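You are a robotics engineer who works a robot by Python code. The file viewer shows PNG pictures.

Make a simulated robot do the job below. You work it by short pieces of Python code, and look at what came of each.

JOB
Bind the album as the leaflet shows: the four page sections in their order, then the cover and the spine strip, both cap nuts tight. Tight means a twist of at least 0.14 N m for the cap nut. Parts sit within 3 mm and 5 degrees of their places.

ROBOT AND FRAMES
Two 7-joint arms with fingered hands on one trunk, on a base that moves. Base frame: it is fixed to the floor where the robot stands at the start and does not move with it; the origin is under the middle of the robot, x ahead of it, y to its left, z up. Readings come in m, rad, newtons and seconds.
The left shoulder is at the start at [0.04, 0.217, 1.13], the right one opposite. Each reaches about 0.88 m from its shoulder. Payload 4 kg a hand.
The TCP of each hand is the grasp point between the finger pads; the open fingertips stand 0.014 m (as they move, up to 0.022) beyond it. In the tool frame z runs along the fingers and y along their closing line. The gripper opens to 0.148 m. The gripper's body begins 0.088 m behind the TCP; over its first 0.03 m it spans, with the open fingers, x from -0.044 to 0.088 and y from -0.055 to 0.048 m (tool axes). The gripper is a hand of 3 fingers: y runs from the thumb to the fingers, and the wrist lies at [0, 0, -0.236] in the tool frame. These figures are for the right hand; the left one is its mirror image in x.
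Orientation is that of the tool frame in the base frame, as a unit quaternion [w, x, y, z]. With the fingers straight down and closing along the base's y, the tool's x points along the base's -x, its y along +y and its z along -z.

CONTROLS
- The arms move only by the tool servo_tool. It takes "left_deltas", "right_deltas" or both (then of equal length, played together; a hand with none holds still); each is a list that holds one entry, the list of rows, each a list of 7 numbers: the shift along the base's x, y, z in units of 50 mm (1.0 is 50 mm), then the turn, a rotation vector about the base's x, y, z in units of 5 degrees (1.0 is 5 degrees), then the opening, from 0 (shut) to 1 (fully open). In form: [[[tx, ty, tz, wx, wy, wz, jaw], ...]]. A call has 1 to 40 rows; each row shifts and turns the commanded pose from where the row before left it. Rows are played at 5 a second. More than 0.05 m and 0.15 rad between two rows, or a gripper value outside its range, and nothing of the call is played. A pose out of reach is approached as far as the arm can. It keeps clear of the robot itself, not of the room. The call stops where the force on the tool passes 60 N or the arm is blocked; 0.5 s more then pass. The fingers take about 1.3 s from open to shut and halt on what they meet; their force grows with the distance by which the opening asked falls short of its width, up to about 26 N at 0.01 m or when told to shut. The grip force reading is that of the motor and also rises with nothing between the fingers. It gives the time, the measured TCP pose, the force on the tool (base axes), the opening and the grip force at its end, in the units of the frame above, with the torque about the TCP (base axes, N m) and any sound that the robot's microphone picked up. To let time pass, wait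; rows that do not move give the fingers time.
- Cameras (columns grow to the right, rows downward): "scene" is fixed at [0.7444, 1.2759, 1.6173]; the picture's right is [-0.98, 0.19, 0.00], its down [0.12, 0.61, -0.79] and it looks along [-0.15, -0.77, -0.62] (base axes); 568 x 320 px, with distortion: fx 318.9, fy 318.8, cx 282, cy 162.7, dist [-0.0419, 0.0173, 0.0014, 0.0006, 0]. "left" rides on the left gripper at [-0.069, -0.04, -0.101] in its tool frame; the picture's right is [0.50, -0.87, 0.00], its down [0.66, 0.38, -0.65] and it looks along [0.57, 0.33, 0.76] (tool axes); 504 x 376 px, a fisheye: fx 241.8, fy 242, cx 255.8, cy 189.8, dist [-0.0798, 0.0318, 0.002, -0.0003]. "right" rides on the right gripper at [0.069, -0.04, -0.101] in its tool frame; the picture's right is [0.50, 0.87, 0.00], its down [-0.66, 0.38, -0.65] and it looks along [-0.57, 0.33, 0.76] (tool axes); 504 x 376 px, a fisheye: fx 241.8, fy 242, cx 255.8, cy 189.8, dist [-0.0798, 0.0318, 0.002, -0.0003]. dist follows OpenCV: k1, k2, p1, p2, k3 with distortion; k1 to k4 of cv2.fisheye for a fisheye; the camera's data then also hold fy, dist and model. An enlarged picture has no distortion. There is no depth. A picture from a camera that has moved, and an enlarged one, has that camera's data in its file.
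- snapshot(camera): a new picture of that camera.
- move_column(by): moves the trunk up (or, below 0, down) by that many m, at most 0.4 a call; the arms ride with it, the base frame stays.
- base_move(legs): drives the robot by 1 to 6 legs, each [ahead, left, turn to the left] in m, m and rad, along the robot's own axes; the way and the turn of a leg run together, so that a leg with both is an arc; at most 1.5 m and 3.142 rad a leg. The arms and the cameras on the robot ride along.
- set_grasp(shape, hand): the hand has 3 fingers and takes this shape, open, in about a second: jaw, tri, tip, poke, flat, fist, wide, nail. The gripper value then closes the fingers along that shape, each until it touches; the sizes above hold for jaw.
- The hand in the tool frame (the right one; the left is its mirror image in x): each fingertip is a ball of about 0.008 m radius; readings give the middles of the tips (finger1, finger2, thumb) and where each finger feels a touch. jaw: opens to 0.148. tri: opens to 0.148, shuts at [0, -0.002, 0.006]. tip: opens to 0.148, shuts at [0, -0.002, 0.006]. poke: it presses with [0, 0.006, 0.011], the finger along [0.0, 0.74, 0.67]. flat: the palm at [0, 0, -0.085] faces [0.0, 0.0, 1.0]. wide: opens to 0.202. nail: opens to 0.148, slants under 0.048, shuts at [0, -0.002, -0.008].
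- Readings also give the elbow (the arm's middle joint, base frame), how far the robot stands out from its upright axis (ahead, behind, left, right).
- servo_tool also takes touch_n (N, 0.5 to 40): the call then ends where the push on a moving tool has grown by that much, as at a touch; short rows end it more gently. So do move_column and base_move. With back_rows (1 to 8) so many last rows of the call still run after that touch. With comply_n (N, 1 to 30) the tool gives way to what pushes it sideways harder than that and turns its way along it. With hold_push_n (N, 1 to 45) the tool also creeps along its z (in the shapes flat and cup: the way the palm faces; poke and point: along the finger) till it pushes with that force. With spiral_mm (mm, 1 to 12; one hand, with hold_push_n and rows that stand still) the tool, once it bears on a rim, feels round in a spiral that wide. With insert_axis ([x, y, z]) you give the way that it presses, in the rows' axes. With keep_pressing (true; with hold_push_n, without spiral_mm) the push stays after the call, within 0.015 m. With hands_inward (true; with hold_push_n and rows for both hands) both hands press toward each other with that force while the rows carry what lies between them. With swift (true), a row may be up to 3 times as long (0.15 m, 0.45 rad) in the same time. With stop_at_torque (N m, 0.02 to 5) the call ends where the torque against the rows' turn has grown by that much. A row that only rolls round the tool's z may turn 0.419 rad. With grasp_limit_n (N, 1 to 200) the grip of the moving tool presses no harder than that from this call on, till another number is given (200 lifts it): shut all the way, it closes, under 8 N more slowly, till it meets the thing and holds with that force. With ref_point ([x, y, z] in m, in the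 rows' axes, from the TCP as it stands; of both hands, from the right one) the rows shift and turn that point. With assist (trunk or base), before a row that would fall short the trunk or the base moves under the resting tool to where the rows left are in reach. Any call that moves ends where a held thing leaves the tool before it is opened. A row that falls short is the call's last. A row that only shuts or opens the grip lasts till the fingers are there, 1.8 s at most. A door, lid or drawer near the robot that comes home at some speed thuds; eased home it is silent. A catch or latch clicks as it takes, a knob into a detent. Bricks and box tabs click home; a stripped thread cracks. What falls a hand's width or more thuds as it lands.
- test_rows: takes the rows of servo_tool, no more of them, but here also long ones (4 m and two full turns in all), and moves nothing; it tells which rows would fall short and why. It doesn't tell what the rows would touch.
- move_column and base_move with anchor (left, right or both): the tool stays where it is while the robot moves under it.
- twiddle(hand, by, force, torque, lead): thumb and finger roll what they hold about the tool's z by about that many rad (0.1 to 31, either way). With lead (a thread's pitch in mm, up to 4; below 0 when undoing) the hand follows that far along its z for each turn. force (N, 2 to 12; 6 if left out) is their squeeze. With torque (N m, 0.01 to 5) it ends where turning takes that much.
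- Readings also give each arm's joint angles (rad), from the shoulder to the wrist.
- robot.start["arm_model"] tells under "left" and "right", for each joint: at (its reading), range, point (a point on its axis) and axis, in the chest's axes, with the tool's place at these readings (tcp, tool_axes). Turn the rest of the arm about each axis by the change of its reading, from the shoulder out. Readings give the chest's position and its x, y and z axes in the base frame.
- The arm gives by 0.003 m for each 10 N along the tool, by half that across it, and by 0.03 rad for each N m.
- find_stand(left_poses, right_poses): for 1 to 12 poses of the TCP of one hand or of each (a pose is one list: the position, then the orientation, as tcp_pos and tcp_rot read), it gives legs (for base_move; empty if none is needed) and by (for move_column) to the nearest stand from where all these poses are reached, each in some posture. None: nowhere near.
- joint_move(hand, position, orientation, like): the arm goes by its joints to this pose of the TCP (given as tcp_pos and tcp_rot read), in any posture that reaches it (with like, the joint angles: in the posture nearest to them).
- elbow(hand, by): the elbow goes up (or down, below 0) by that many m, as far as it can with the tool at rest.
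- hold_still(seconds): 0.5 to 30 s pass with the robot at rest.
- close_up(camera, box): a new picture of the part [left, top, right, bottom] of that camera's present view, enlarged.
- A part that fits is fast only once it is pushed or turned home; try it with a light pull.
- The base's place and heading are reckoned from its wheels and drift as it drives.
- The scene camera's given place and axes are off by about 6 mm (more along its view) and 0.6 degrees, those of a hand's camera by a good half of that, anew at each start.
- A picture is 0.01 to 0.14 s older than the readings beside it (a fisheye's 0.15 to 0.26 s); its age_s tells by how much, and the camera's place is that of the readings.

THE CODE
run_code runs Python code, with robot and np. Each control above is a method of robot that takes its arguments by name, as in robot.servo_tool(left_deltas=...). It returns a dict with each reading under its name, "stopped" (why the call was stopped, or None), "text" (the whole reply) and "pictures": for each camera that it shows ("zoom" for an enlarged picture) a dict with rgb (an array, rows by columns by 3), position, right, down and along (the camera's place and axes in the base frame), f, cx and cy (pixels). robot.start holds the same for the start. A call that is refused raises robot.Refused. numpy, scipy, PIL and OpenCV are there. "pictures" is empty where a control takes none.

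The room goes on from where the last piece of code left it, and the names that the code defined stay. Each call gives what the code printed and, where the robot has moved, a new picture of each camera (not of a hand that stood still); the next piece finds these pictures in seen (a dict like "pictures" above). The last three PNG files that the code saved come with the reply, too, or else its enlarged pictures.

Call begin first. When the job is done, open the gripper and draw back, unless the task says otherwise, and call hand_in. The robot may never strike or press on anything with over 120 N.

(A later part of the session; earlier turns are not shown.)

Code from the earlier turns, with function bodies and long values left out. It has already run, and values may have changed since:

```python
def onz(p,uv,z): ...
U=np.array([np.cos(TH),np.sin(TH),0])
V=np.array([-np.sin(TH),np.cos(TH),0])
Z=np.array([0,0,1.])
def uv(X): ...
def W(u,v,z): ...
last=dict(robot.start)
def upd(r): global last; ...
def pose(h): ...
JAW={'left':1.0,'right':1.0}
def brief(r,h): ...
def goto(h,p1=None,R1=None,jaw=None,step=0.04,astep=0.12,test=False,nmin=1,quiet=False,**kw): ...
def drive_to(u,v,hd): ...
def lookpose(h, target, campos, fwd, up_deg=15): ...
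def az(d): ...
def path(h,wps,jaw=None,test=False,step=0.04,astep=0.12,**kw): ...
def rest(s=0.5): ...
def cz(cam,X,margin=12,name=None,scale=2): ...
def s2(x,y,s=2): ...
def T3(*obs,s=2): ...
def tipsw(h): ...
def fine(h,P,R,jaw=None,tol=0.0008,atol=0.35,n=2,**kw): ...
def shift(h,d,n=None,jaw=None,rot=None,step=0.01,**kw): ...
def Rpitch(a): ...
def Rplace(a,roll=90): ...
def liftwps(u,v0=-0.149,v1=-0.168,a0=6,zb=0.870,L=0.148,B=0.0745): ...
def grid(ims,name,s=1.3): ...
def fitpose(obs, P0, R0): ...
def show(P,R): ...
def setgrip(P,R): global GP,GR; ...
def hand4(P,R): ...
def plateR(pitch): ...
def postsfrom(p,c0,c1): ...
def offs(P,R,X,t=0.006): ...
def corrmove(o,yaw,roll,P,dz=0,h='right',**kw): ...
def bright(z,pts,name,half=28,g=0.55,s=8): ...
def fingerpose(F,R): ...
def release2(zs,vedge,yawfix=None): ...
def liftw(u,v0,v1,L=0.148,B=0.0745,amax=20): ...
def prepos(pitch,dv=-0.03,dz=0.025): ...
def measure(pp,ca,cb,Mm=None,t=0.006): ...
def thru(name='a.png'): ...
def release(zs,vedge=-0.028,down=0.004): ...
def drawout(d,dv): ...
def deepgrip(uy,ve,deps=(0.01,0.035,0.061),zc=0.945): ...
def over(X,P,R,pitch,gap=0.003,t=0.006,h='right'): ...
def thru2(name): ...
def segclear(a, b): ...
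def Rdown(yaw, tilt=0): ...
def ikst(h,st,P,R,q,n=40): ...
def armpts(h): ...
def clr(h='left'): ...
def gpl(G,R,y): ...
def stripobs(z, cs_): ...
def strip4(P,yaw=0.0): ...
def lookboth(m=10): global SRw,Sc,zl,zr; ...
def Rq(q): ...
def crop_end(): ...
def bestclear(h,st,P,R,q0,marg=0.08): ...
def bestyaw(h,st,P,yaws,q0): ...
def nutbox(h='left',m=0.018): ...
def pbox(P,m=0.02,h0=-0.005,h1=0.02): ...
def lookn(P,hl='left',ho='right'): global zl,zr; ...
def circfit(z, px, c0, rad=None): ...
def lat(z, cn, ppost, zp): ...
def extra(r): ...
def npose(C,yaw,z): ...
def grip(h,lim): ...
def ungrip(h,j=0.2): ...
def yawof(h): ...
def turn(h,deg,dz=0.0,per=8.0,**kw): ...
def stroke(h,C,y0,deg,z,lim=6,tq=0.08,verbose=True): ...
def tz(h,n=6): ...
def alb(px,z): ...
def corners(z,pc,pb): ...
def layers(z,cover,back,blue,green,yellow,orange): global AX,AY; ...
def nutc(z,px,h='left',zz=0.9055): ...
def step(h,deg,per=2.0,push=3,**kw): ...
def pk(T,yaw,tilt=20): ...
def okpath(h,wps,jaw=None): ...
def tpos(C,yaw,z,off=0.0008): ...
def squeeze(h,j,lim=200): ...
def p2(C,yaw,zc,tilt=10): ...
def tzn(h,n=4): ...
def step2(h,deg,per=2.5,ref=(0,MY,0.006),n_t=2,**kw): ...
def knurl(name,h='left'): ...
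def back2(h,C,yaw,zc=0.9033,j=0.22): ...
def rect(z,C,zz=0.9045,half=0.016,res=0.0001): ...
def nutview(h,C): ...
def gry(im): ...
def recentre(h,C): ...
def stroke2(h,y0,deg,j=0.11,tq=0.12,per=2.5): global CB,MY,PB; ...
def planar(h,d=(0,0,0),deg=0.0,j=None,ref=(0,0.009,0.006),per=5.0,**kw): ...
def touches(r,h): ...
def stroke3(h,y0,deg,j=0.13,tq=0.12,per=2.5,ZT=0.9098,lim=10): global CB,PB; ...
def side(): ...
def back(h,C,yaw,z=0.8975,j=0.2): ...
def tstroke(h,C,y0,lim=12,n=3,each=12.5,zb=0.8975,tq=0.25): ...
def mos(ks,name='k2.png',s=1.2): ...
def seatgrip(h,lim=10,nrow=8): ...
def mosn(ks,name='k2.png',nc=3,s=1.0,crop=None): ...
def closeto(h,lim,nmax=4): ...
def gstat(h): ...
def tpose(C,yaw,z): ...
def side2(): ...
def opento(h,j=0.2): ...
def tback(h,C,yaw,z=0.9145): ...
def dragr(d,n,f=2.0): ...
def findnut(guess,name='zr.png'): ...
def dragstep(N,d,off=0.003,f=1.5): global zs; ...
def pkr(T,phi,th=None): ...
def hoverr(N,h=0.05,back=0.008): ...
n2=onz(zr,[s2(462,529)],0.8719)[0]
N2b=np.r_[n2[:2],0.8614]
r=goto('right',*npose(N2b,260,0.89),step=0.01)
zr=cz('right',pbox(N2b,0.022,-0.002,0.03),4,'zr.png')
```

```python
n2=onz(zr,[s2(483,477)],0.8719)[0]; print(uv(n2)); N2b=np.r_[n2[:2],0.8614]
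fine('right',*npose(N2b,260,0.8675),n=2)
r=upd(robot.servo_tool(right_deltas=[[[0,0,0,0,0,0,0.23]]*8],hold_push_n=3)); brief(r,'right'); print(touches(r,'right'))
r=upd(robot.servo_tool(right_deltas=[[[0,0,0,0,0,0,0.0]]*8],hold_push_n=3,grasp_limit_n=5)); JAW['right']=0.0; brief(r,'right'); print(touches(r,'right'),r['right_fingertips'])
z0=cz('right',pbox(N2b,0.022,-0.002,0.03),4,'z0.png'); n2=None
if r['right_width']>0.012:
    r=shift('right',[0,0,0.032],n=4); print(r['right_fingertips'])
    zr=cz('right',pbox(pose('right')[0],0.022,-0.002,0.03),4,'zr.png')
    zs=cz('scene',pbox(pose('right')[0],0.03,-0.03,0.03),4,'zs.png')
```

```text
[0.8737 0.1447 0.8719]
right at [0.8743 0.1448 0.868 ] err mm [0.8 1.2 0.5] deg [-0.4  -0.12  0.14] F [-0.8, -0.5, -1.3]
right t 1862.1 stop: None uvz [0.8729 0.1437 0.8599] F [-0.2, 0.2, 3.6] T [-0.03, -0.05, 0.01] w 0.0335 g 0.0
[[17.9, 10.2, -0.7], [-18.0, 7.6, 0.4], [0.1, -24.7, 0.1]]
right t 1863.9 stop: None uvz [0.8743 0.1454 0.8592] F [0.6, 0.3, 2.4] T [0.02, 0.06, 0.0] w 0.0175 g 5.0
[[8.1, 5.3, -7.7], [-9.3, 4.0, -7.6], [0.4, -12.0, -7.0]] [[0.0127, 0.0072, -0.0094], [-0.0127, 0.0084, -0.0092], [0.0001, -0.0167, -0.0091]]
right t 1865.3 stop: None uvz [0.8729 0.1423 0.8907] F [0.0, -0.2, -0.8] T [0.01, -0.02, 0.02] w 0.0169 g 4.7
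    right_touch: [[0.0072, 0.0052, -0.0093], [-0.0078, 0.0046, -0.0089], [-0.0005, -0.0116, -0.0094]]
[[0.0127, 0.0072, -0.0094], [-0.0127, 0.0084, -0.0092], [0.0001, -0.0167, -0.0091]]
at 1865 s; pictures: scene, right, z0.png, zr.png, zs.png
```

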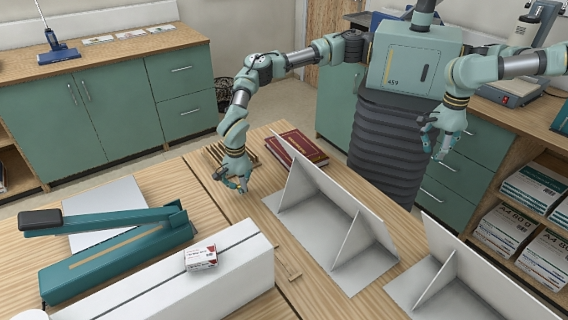

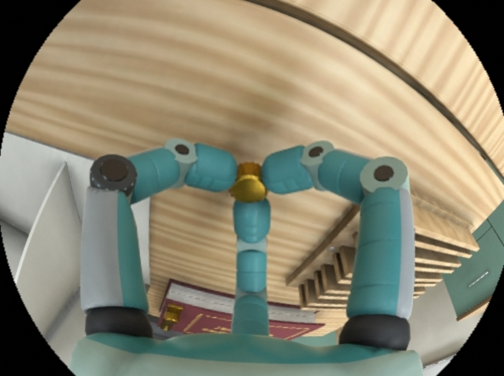

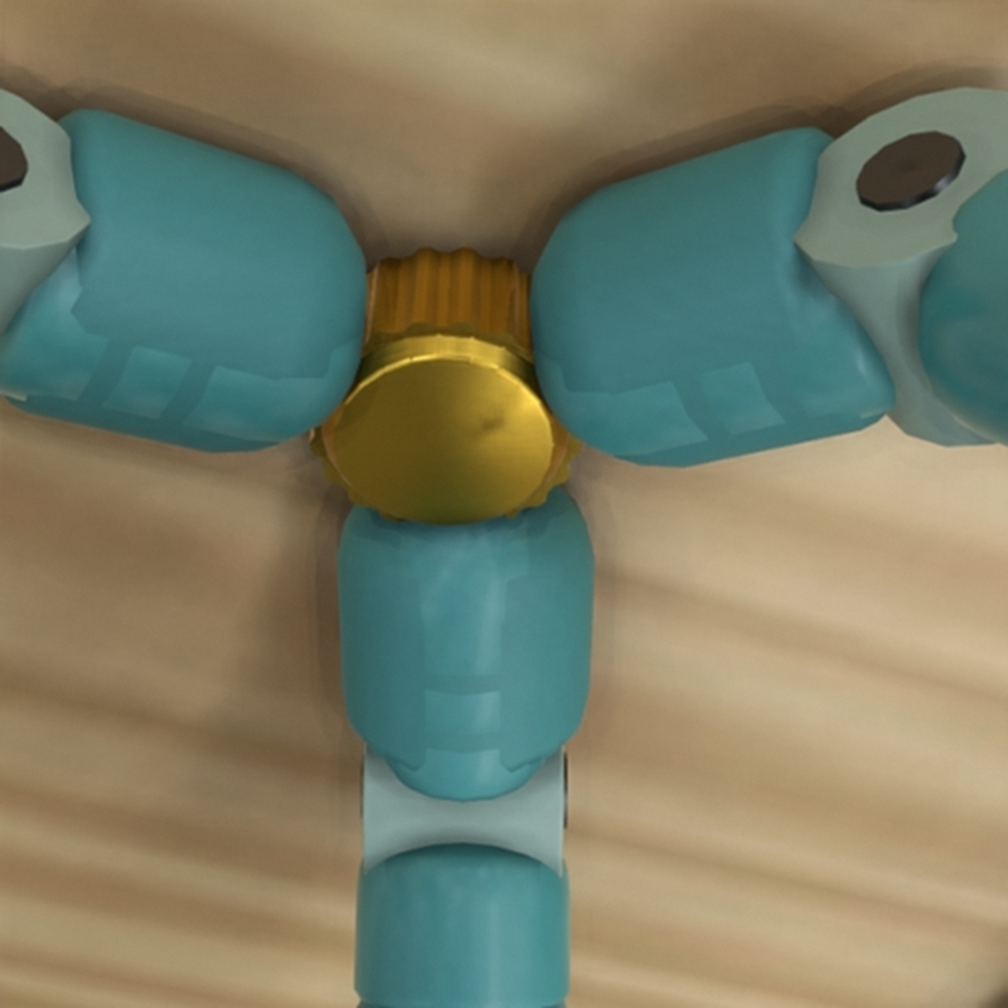

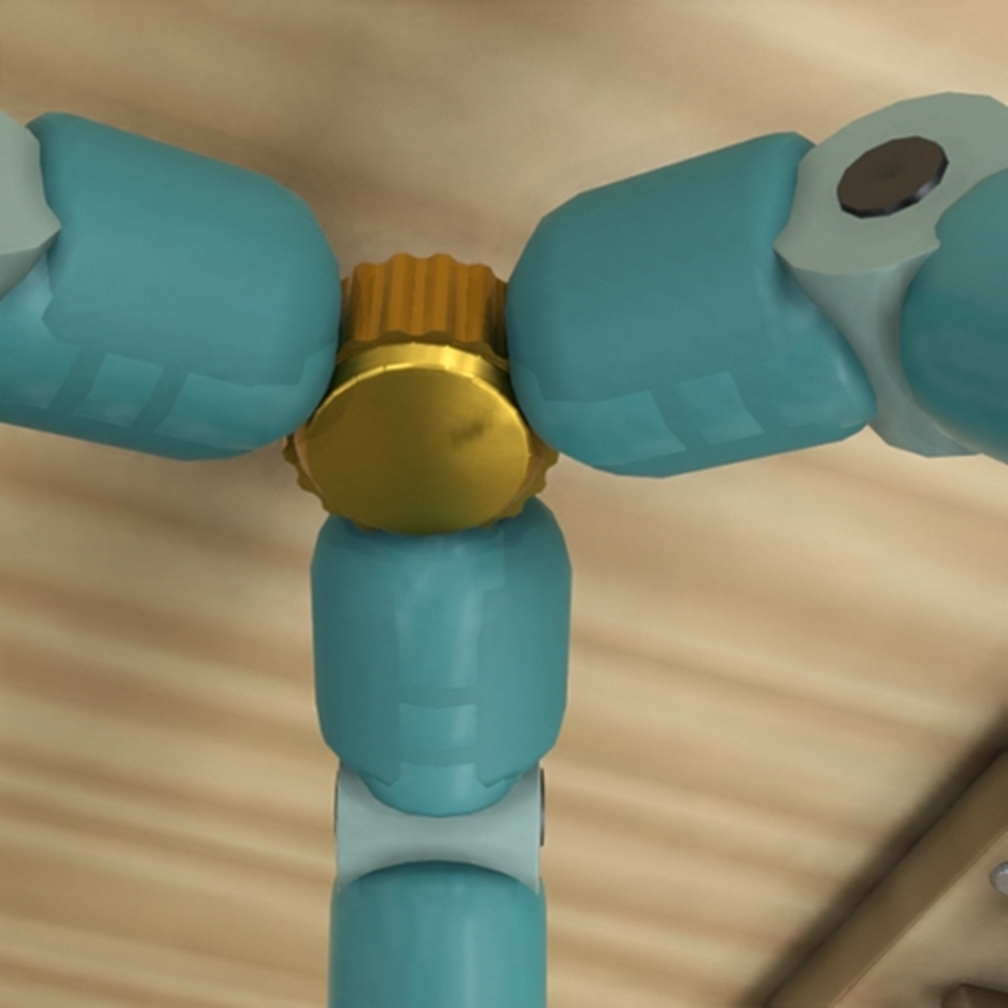

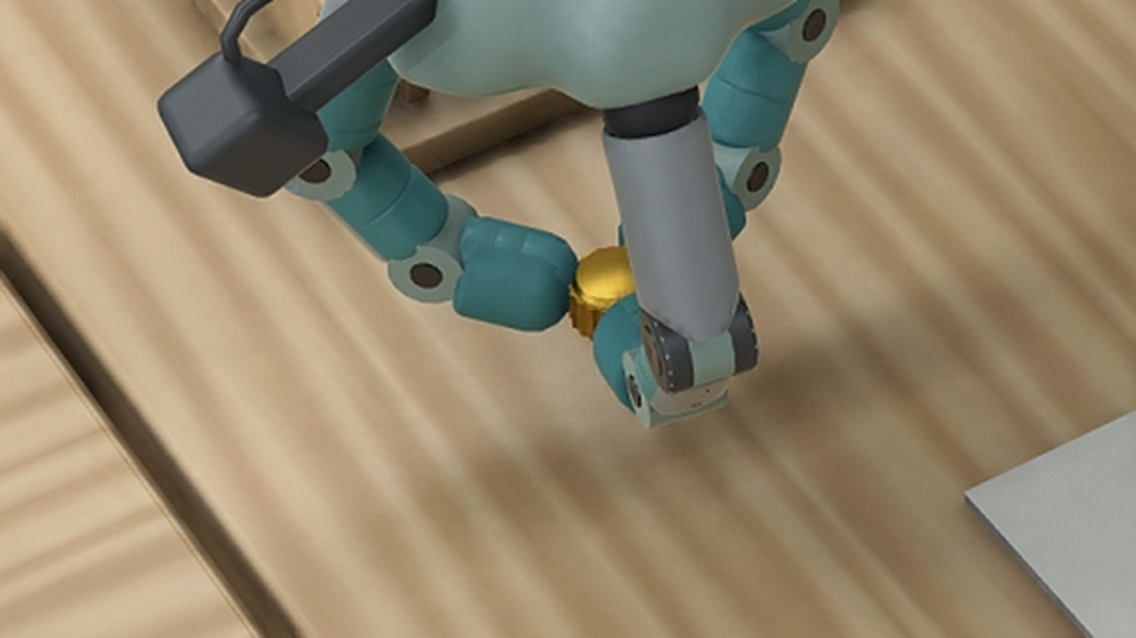

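```python
wps=[(W(0.87,0.125,0.97),Rdown(260)),(W(0.80,0.06,0.98),Rdown(260)),(W(0.66,0.03,0.98),Rdown(255))]
if okpath('right',wps):
    r=path('right',wps,step=0.02)
    if not r['stopped']:
        x,y,h=last['robot x, y, heading']
        r=upd(robot.base_move(legs=[[0.0,0.0,float(np.radians(23.3)-h)]],anchor='right')); print(r['stopped'],extra(r),r['robot x, y, heading'],uv(pose('right')[0]))
        legs=drive_to(0.114,0.198,0)[:1]; print(legs)
        r=upd(robot.base_move(legs=legs,anchor='right')); print(r['stopped'],extra(r),r['robot x, y, heading'],uv(pose('right')[0]),uv(pose('left')[0]),r['right_width'],r['right_joint angles'])
```

```text
right t 1869.3 stop: None uvz [0.6597 0.0314 0.9791] F [0.0, 0.0, -1.1] T [-0.01, 0.01, -0.05] w 0.0161 g 4.9
   q [1.637, 1.477, -1.676, 2.241, -2.182, 1.859, -0.571] elbow [ 0.5577 -0.2326  1.2294]
None [] [0.0746, 0.2446, 0.417] [0.6616 0.0391 0.9803]
[[-0.05123426770107913, 0.003385555526777029, 0.0]]
None [] [0.0201, 0.2237, 0.424] [0.6628 0.0379 0.9798] [0.5008 0.3322 1.0786] 0.017 [1.614, 0.559, -1.691, 1.552, -2.084, 1.768, -0.867]
at 1876 s; pictures: scene, right, left
```

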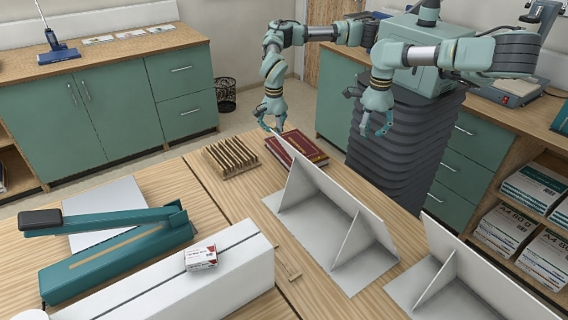

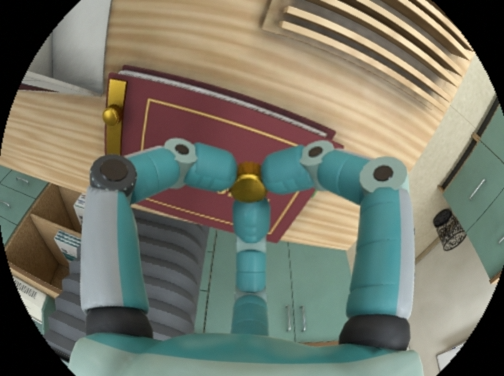

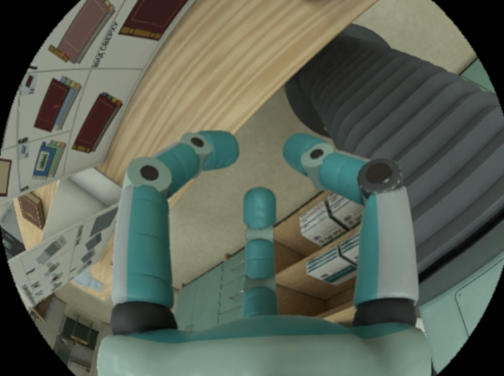

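```python
PA=W(0.555,0.172,0.9)
P,R=lookpose('left',PA+0.005*Z,W(0.475,0.43,0.965),Z,15); print(uv(P),uv(P-0.236*R.apply([0,0,1])))
wps=[(P+0.06*Z,R),(P,R)]
if okpath('left',wps,0.95):
    r=path('left',wps,jaw=0.95); print(uv(tipsw('left')).round(3)); clr('left')
    wps=[npose(W(0.56,0.10,0),255,0.96),npose(PA,255,0.94)]
    if not r['stopped'] and okpath('right',wps):
        r=path('right',wps,step=0.02); rest()
        zr=cz('right',pbox(PA,0.025,-0.005,0.02),4,'zr.png'); zl=cz('left',pbox(PA,0.025,-0.005,0.05),4,'zl.png')
```

```text
[0.5113 0.3074 0.9653] [0.4558 0.4841 1.1116]
left t 1882.8 stop: None uvz [0.5103 0.3068 0.9673] F [0.4, -0.1, -0.1] T [0.05, -0.03, -0.01] w 0.1388 g 0.0
   q [1.552, 1.056, -1.988, 2.292, -1.99, 0.415, 1.997] elbow [0.3484 0.7199 1.2123]
[[0.44  0.306 0.933]
 [0.526 0.256 1.025]
 [0.57  0.346 0.932]]
elbow [0.35  0.724 1.211] wrist [0.455 0.482 1.115] clear fore 0.287 hand 0.166 upper 0.435
right t 1886.4 stop: None uvz [0.5537 0.1698 0.9406] F [0.3, 0.4, 0.0] T [0.0, -0.01, -0.01] w 0.017 g 5.1
   q [1.515, 0.347, -1.658, 1.859, -2.206, 1.778, -0.335] elbow [ 0.5089 -0.1066  1.2047]
at 1887 s; pictures: scene, right, left, zr.png, zl.png
```

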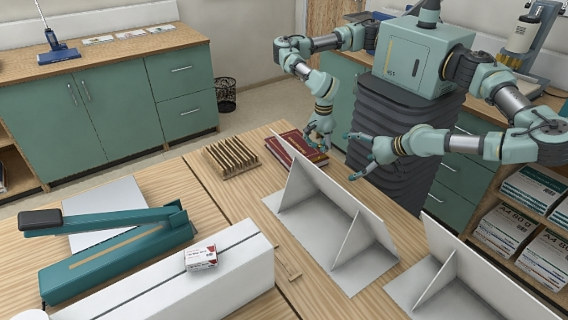

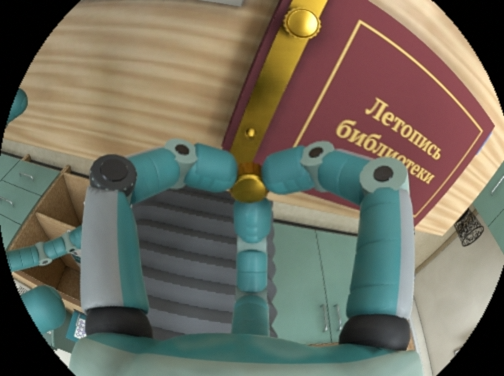

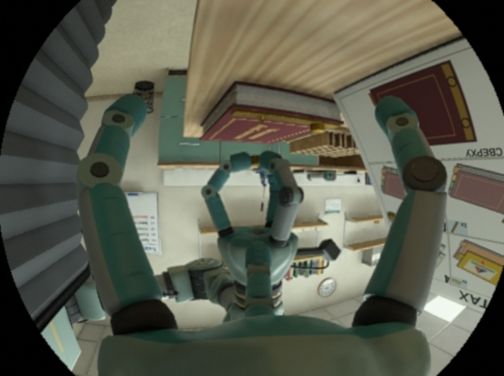

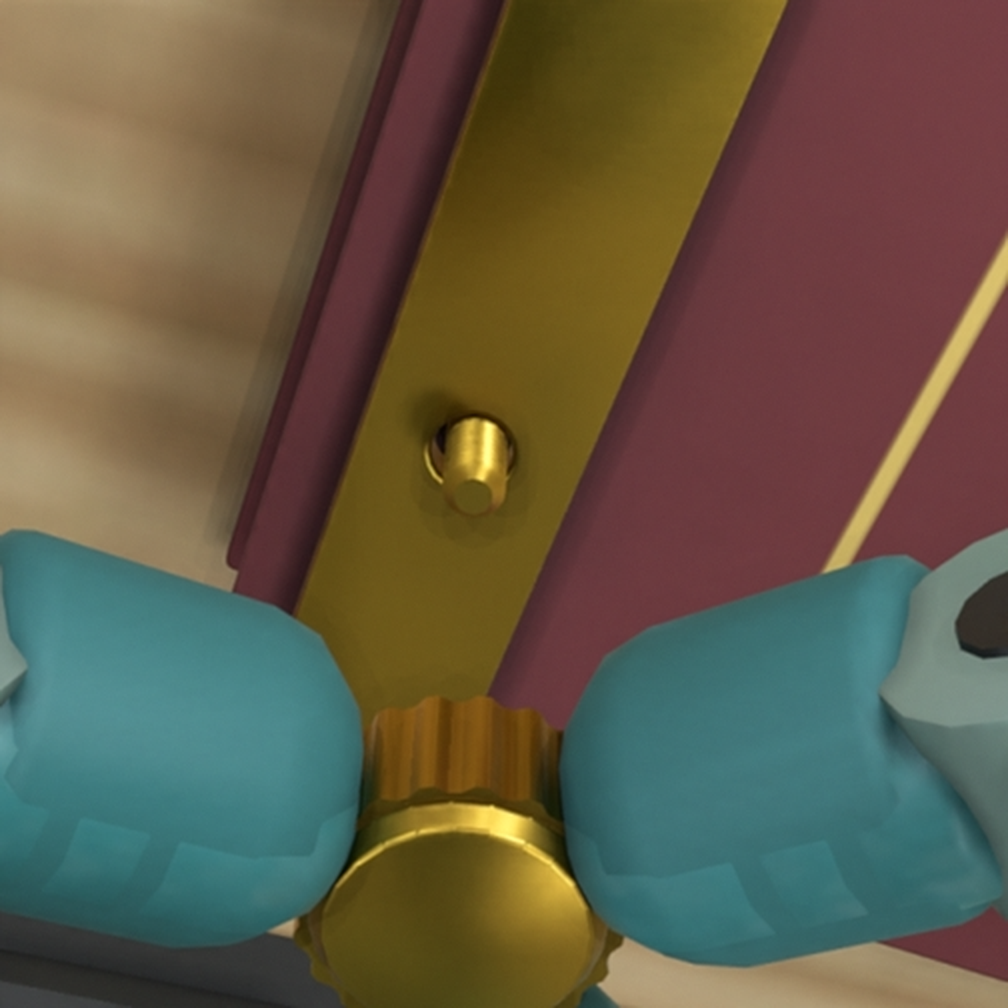

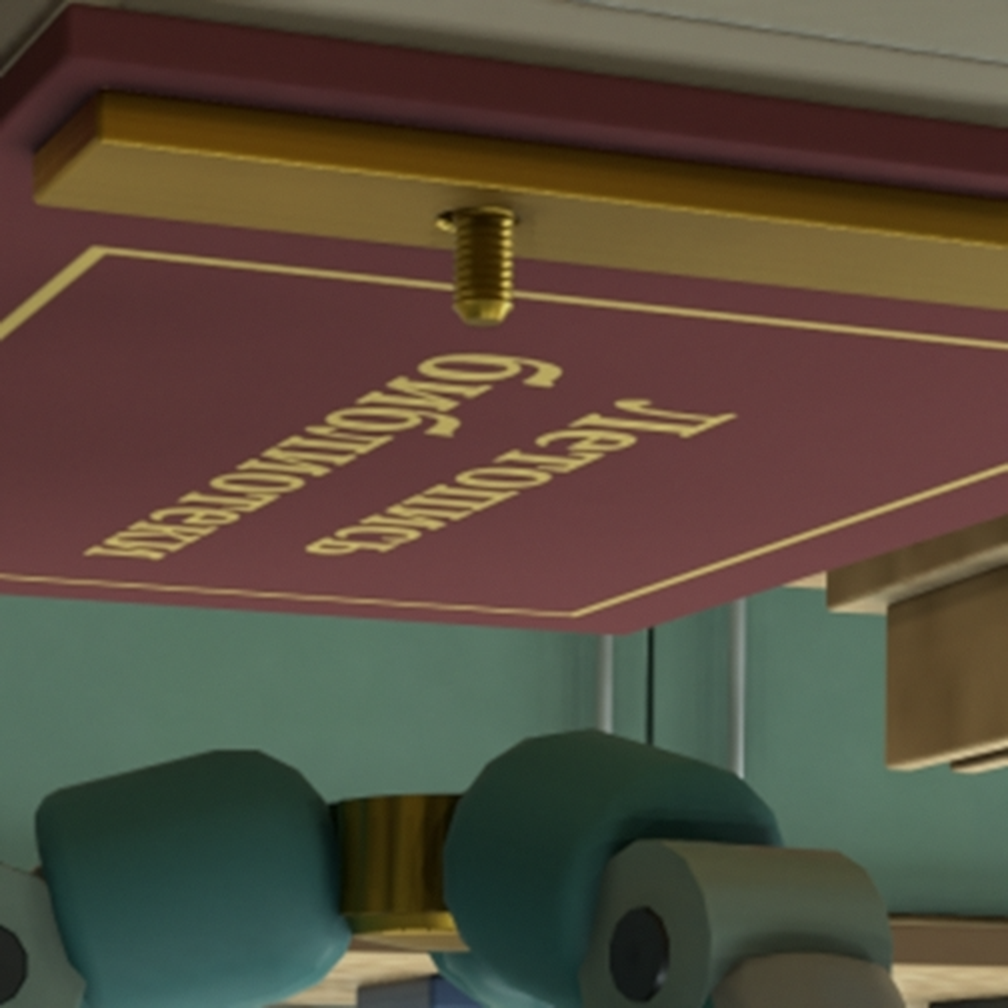

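```python
p,R=pose('right')
cn=onz(zr,[s2(457,924)],p[2]+0.0127)[0]; pa=onz(zr,[s2(471,497)],0.9037)[0]
print('nut in tool',R.inv().apply(cn-p),'post',uv(pa),T3((zr,(471,497)),(zl,(484,320))))
NT=R.inv().apply(cn-p)
pl,Rl=pose('left'); goto('left',pl+0.03*az(107),Rl,quiet=True)
PA=np.r_[pa[:2],0.9]
def over(yaw,z):
    R=Rdown(yaw); o=R.apply(NT); return np.r_[pa[:2]-o[:2],z],R
goto('right',*over(235,0.92),step=0.01,quiet=True); fine('right',*over(235,0.9085),n=3)
def lookA():
    global zr,zl
    zr=cz('right',pbox(PA,0.014,-0.004,0.022),4,'zr.png'); zl=cz('left',pbox(PA,0.012,-0.006,0.022),4,'zl.png')
lookA()
```

```text
nut in tool [ 0.0023 -0.0036 -0.0127] post [0.5568 0.1732 0.9037] (array([0.5557, 0.1728, 0.9029]), [0.0006, 0.0006])
right at [0.5528 0.1725 0.9098] err mm [-0.   0.9  1.3] deg [ 0.1  -0.06 -0.47] F [-0.9, -1.4, -1.0]
at 1893 s; pictures: scene, right, left, zr.png, zl.png
```

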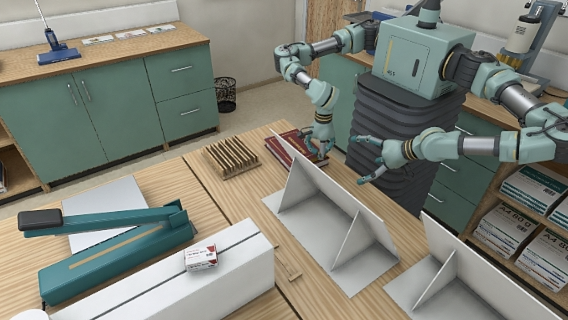

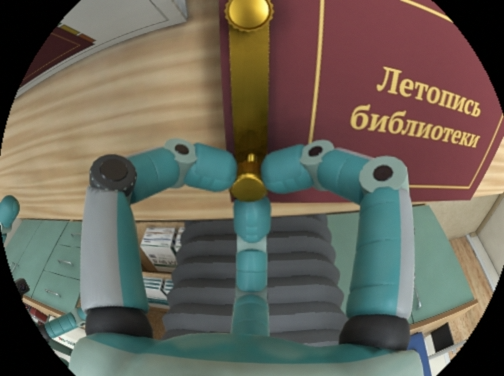

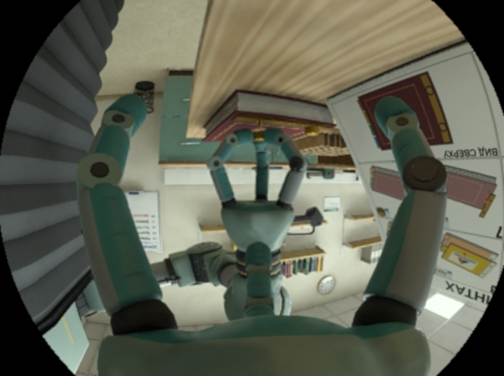

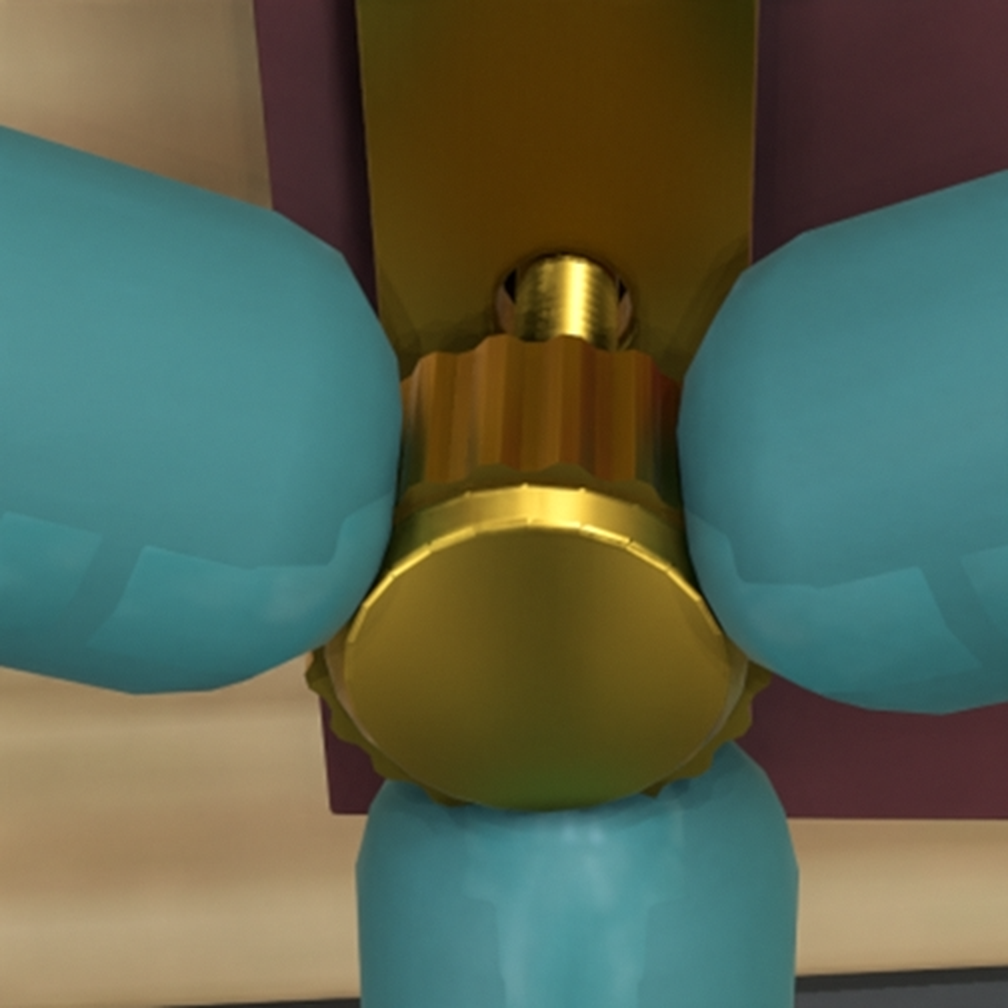

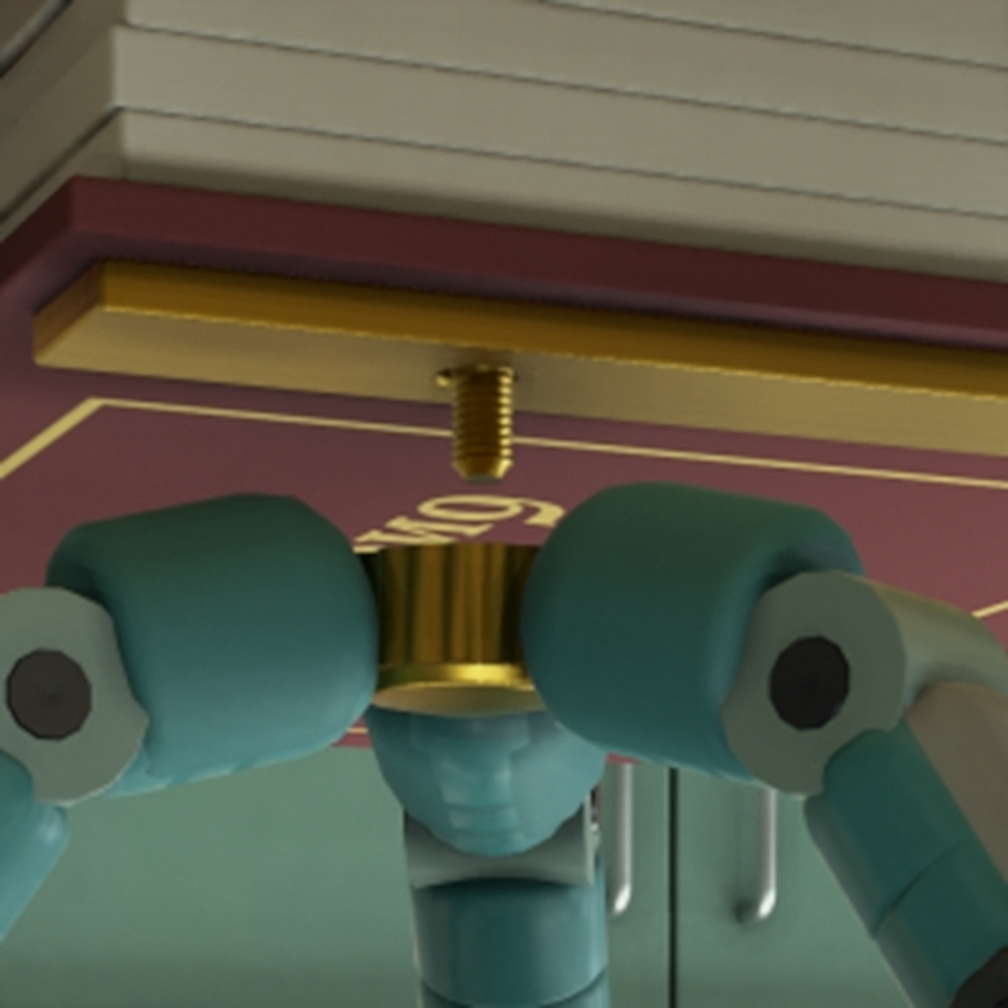

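```python
p,R=pose('right'); Pt=p+W(0.0008,-0.0007,-0.0058)
fine('right',Pt,Rdown(235),tol=0.0006,n=3)
lookA()
```

```text
right at [0.554  0.1717 0.9053] err mm [ 0.4 -0.1  1.3] deg [0.   0.   0.11] F [0.3, -0.4, 0.2]
at 1898 s; pictures: scene, right, zr.png, zl.png
```

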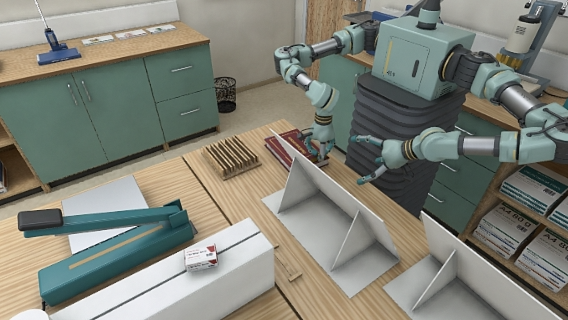

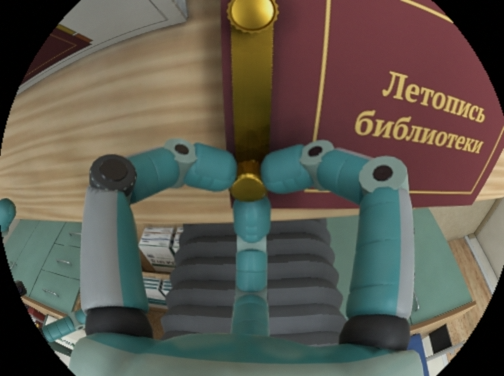

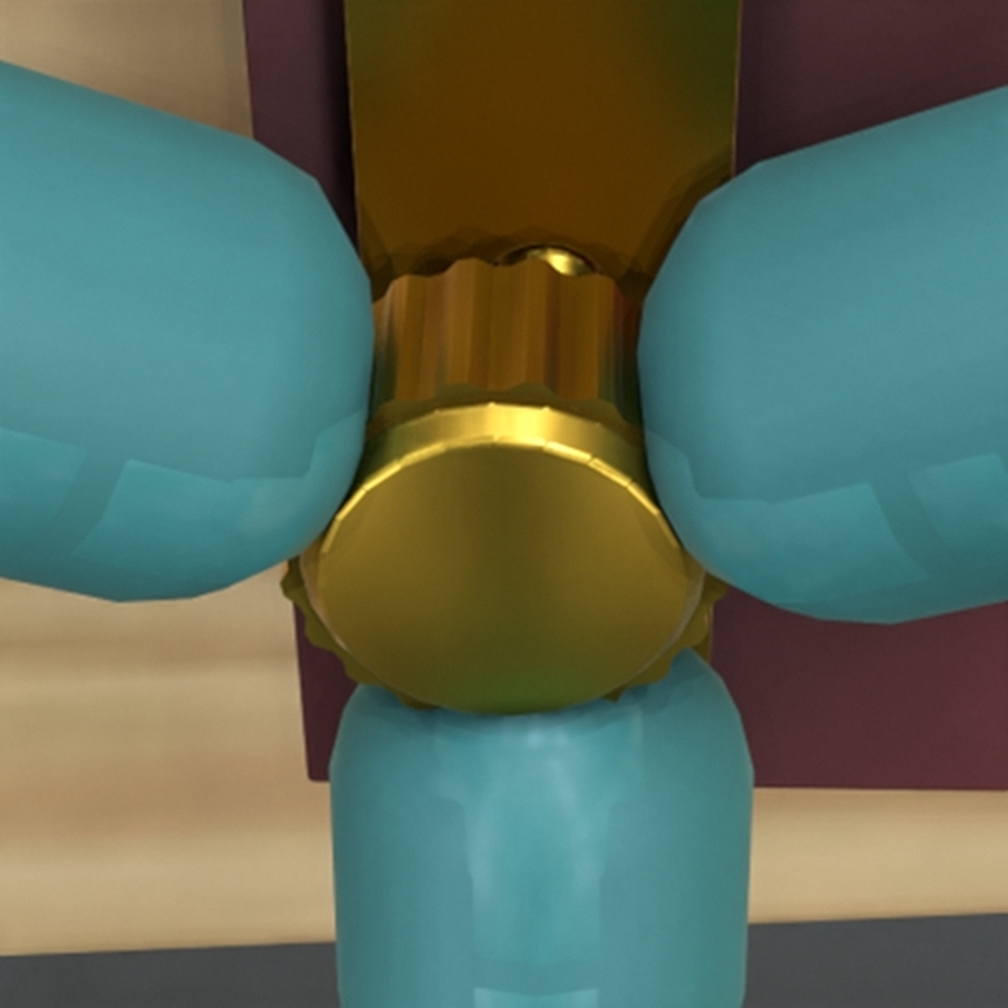

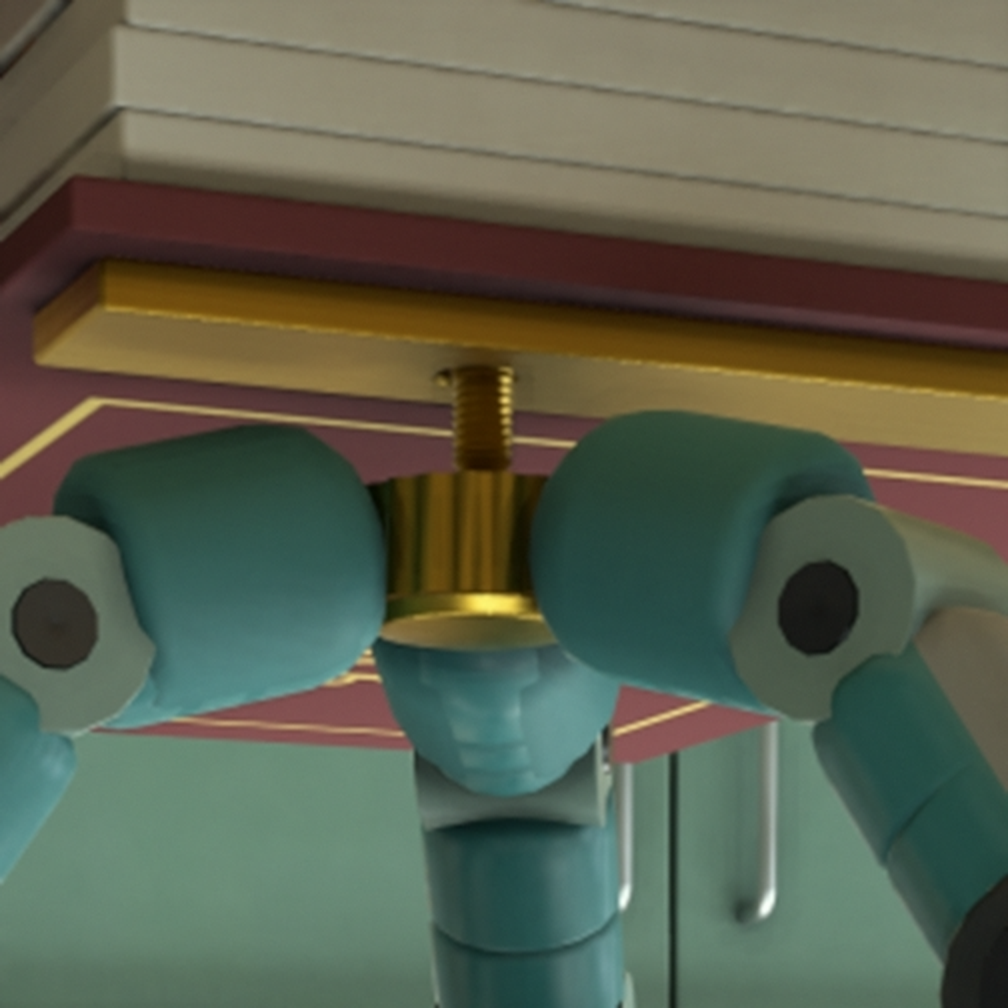

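```python
r=shift('right',0.002*az(287),n=3); rest()
lookA()
```

```text
right t 1898.4 stop: None uvz [0.5521 0.1716 0.9054] F [-0.5, 0.1, -0.5] T [-0.01, -0.01, 0.01] w 0.0167 g 5.1
    right_touch: [[0.0079, 0.0045, -0.0091], [-0.0068, 0.0048, -0.0092], [0.0, -0.011, -0.0096]]
at 1899 s; pictures: scene, zr.png, zl.png
```

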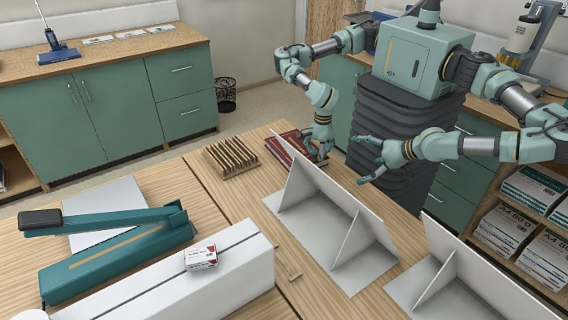

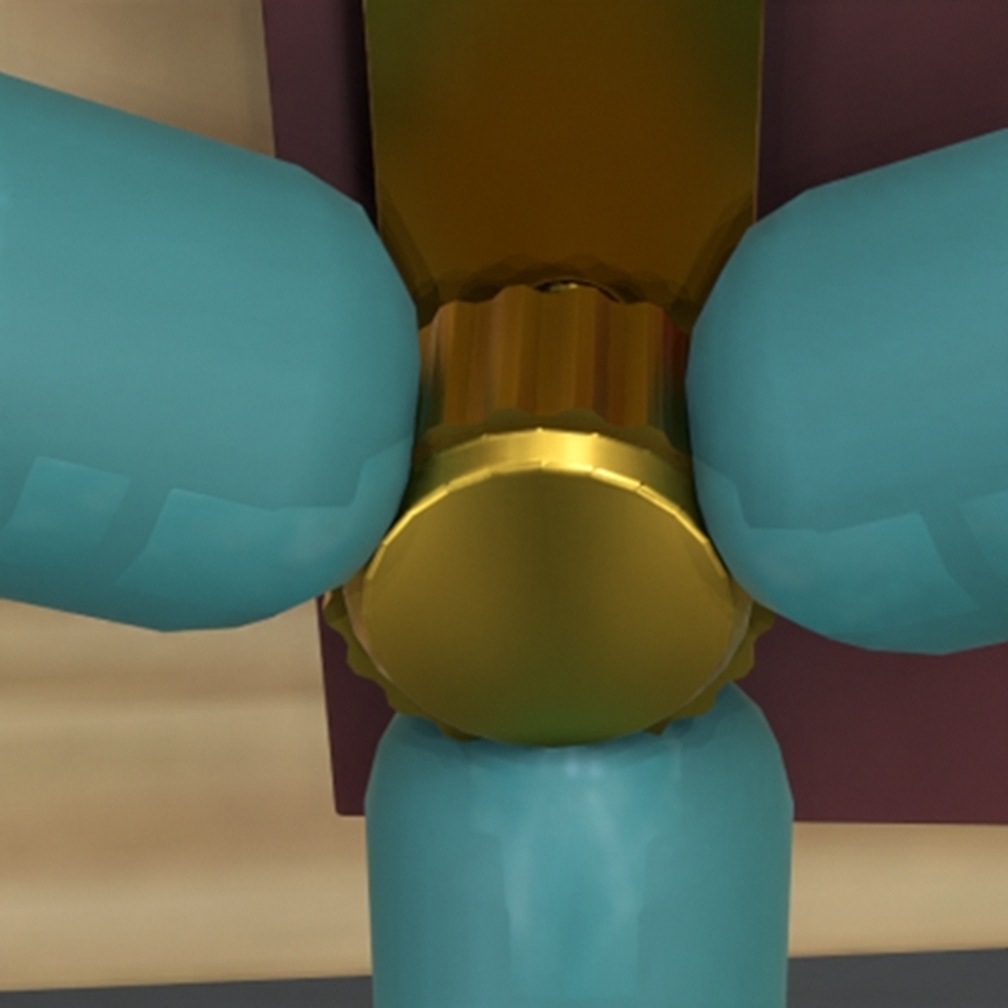

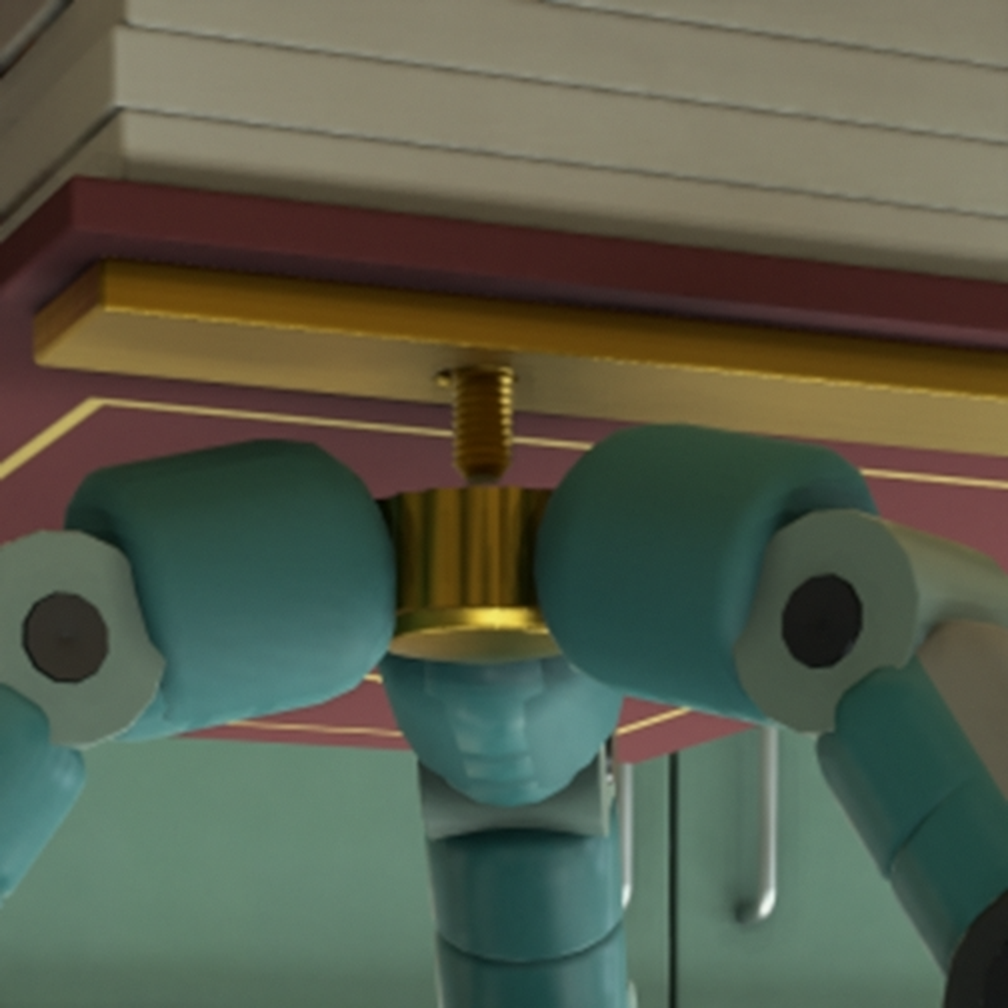

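```python
r=shift('right',0.0006*az(245),n=2); rest()
r=upd(robot.servo_tool(right_deltas=[[[0,0,0,0,0,0,0.0]]*8],hold_push_n=2)); brief(r,'right'); print(extra(r),touches(r,'right'))
lookA()
```

```text
right t 1899.5 stop: None uvz [0.5515 0.1714 0.9052] F [-0.1, 1.2, 0.2] T [0.05, -0.02, 0.01] w 0.0165 g 4.9
    right_touch: [[0.0077, 0.0049, -0.0087], [-0.0085, 0.0037, -0.0086], [-0.0002, -0.0113, -0.0093]]
right t 1902.0 stop: None uvz [0.5541 0.1703 0.9008] F [-0.1, -0.7, 0.2] T [-0.03, 0.0, -0.01] w 0.0165 g 5.1
["right joints allow a turn about the tool's z of: [3.316, -3.142]"] [[7.3, 3.5, -8.8], [-8.7, 3.9, -8.6], [0.7, -11.6, -8.4]]
at 1902 s; pictures: scene, right, zr.png, zl.png
```

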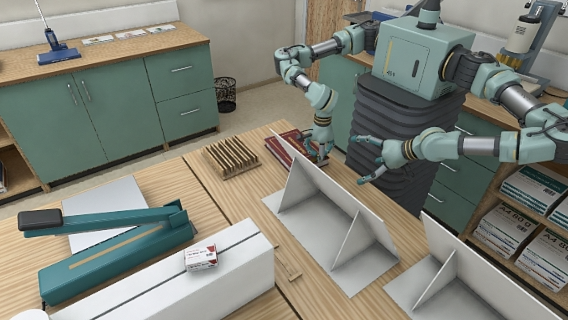

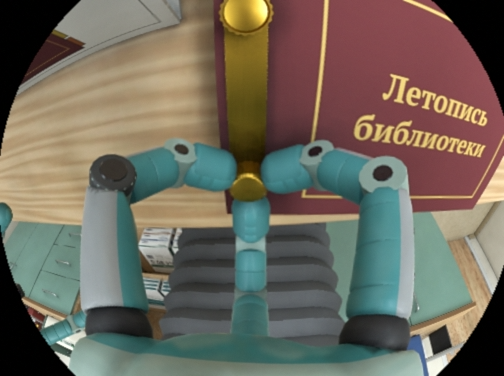

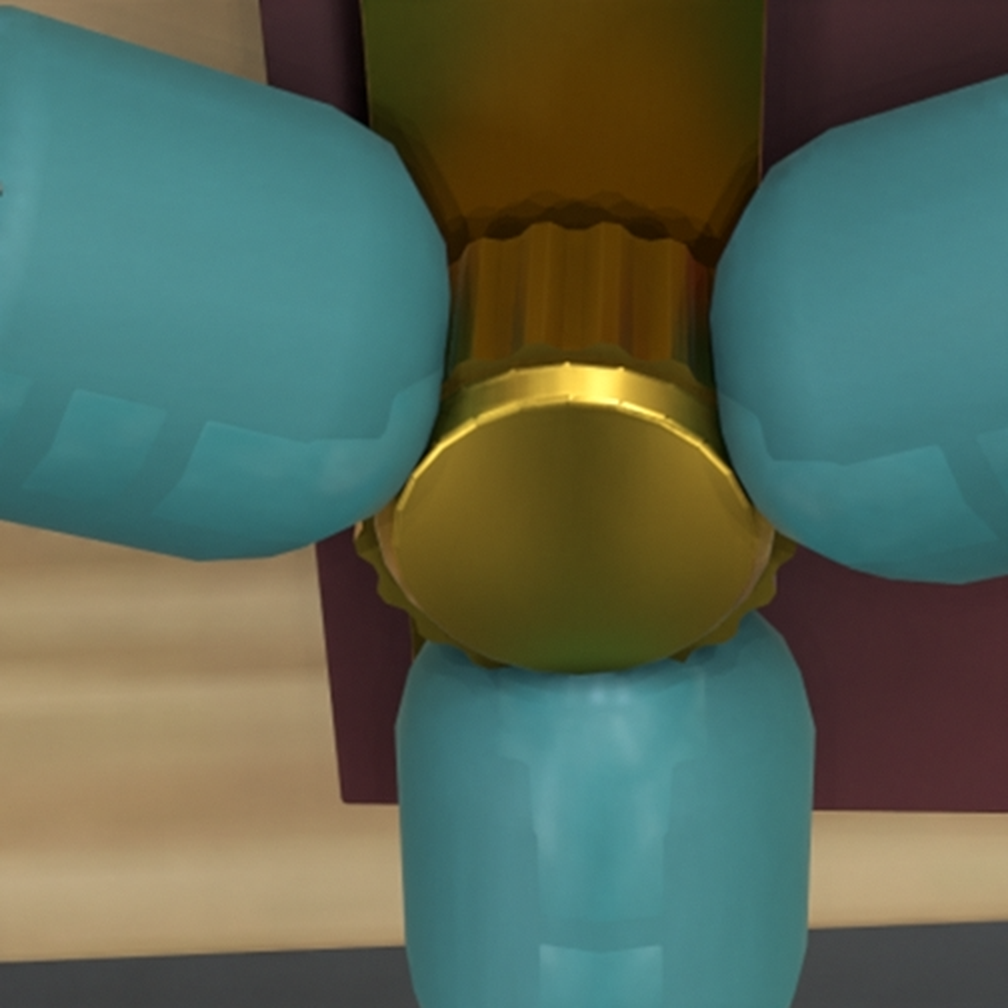

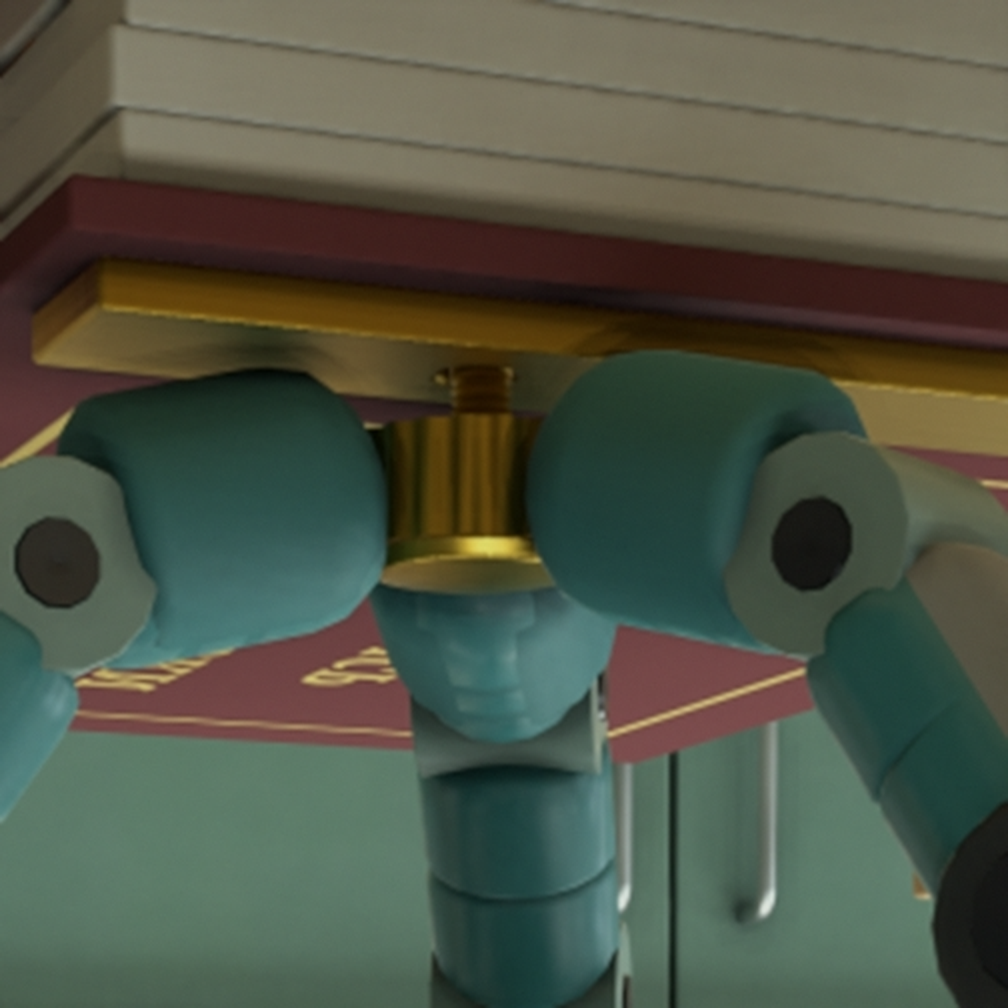

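```python
r=upd(robot.servo_tool(right_deltas=[[[0,0,0,0,0,0,0.0]]*10],hold_push_n=2)); brief(r,'right'); print(extra(r),touches(r,'right'))
r=rest(); print(uv(r['right_mean force']))
lookA()
```

```text
right t 1904.1 stop: None uvz [0.5549 0.1707 0.896 ] F [1.0, -0.4, 1.9] T [-0.01, 0.01, 0.01] w 0.017 g 4.4
["right joints allow a turn about the tool's z of: [3.316, -3.142]"] [[7.8, 4.2, -8.9], [-7.1, 4.3, -9.1], [0.0, -11.5, -8.2]]
[ 1.0995 -0.5062  2.21  ]
at 1905 s; pictures: scene, zr.png, zl.png
```

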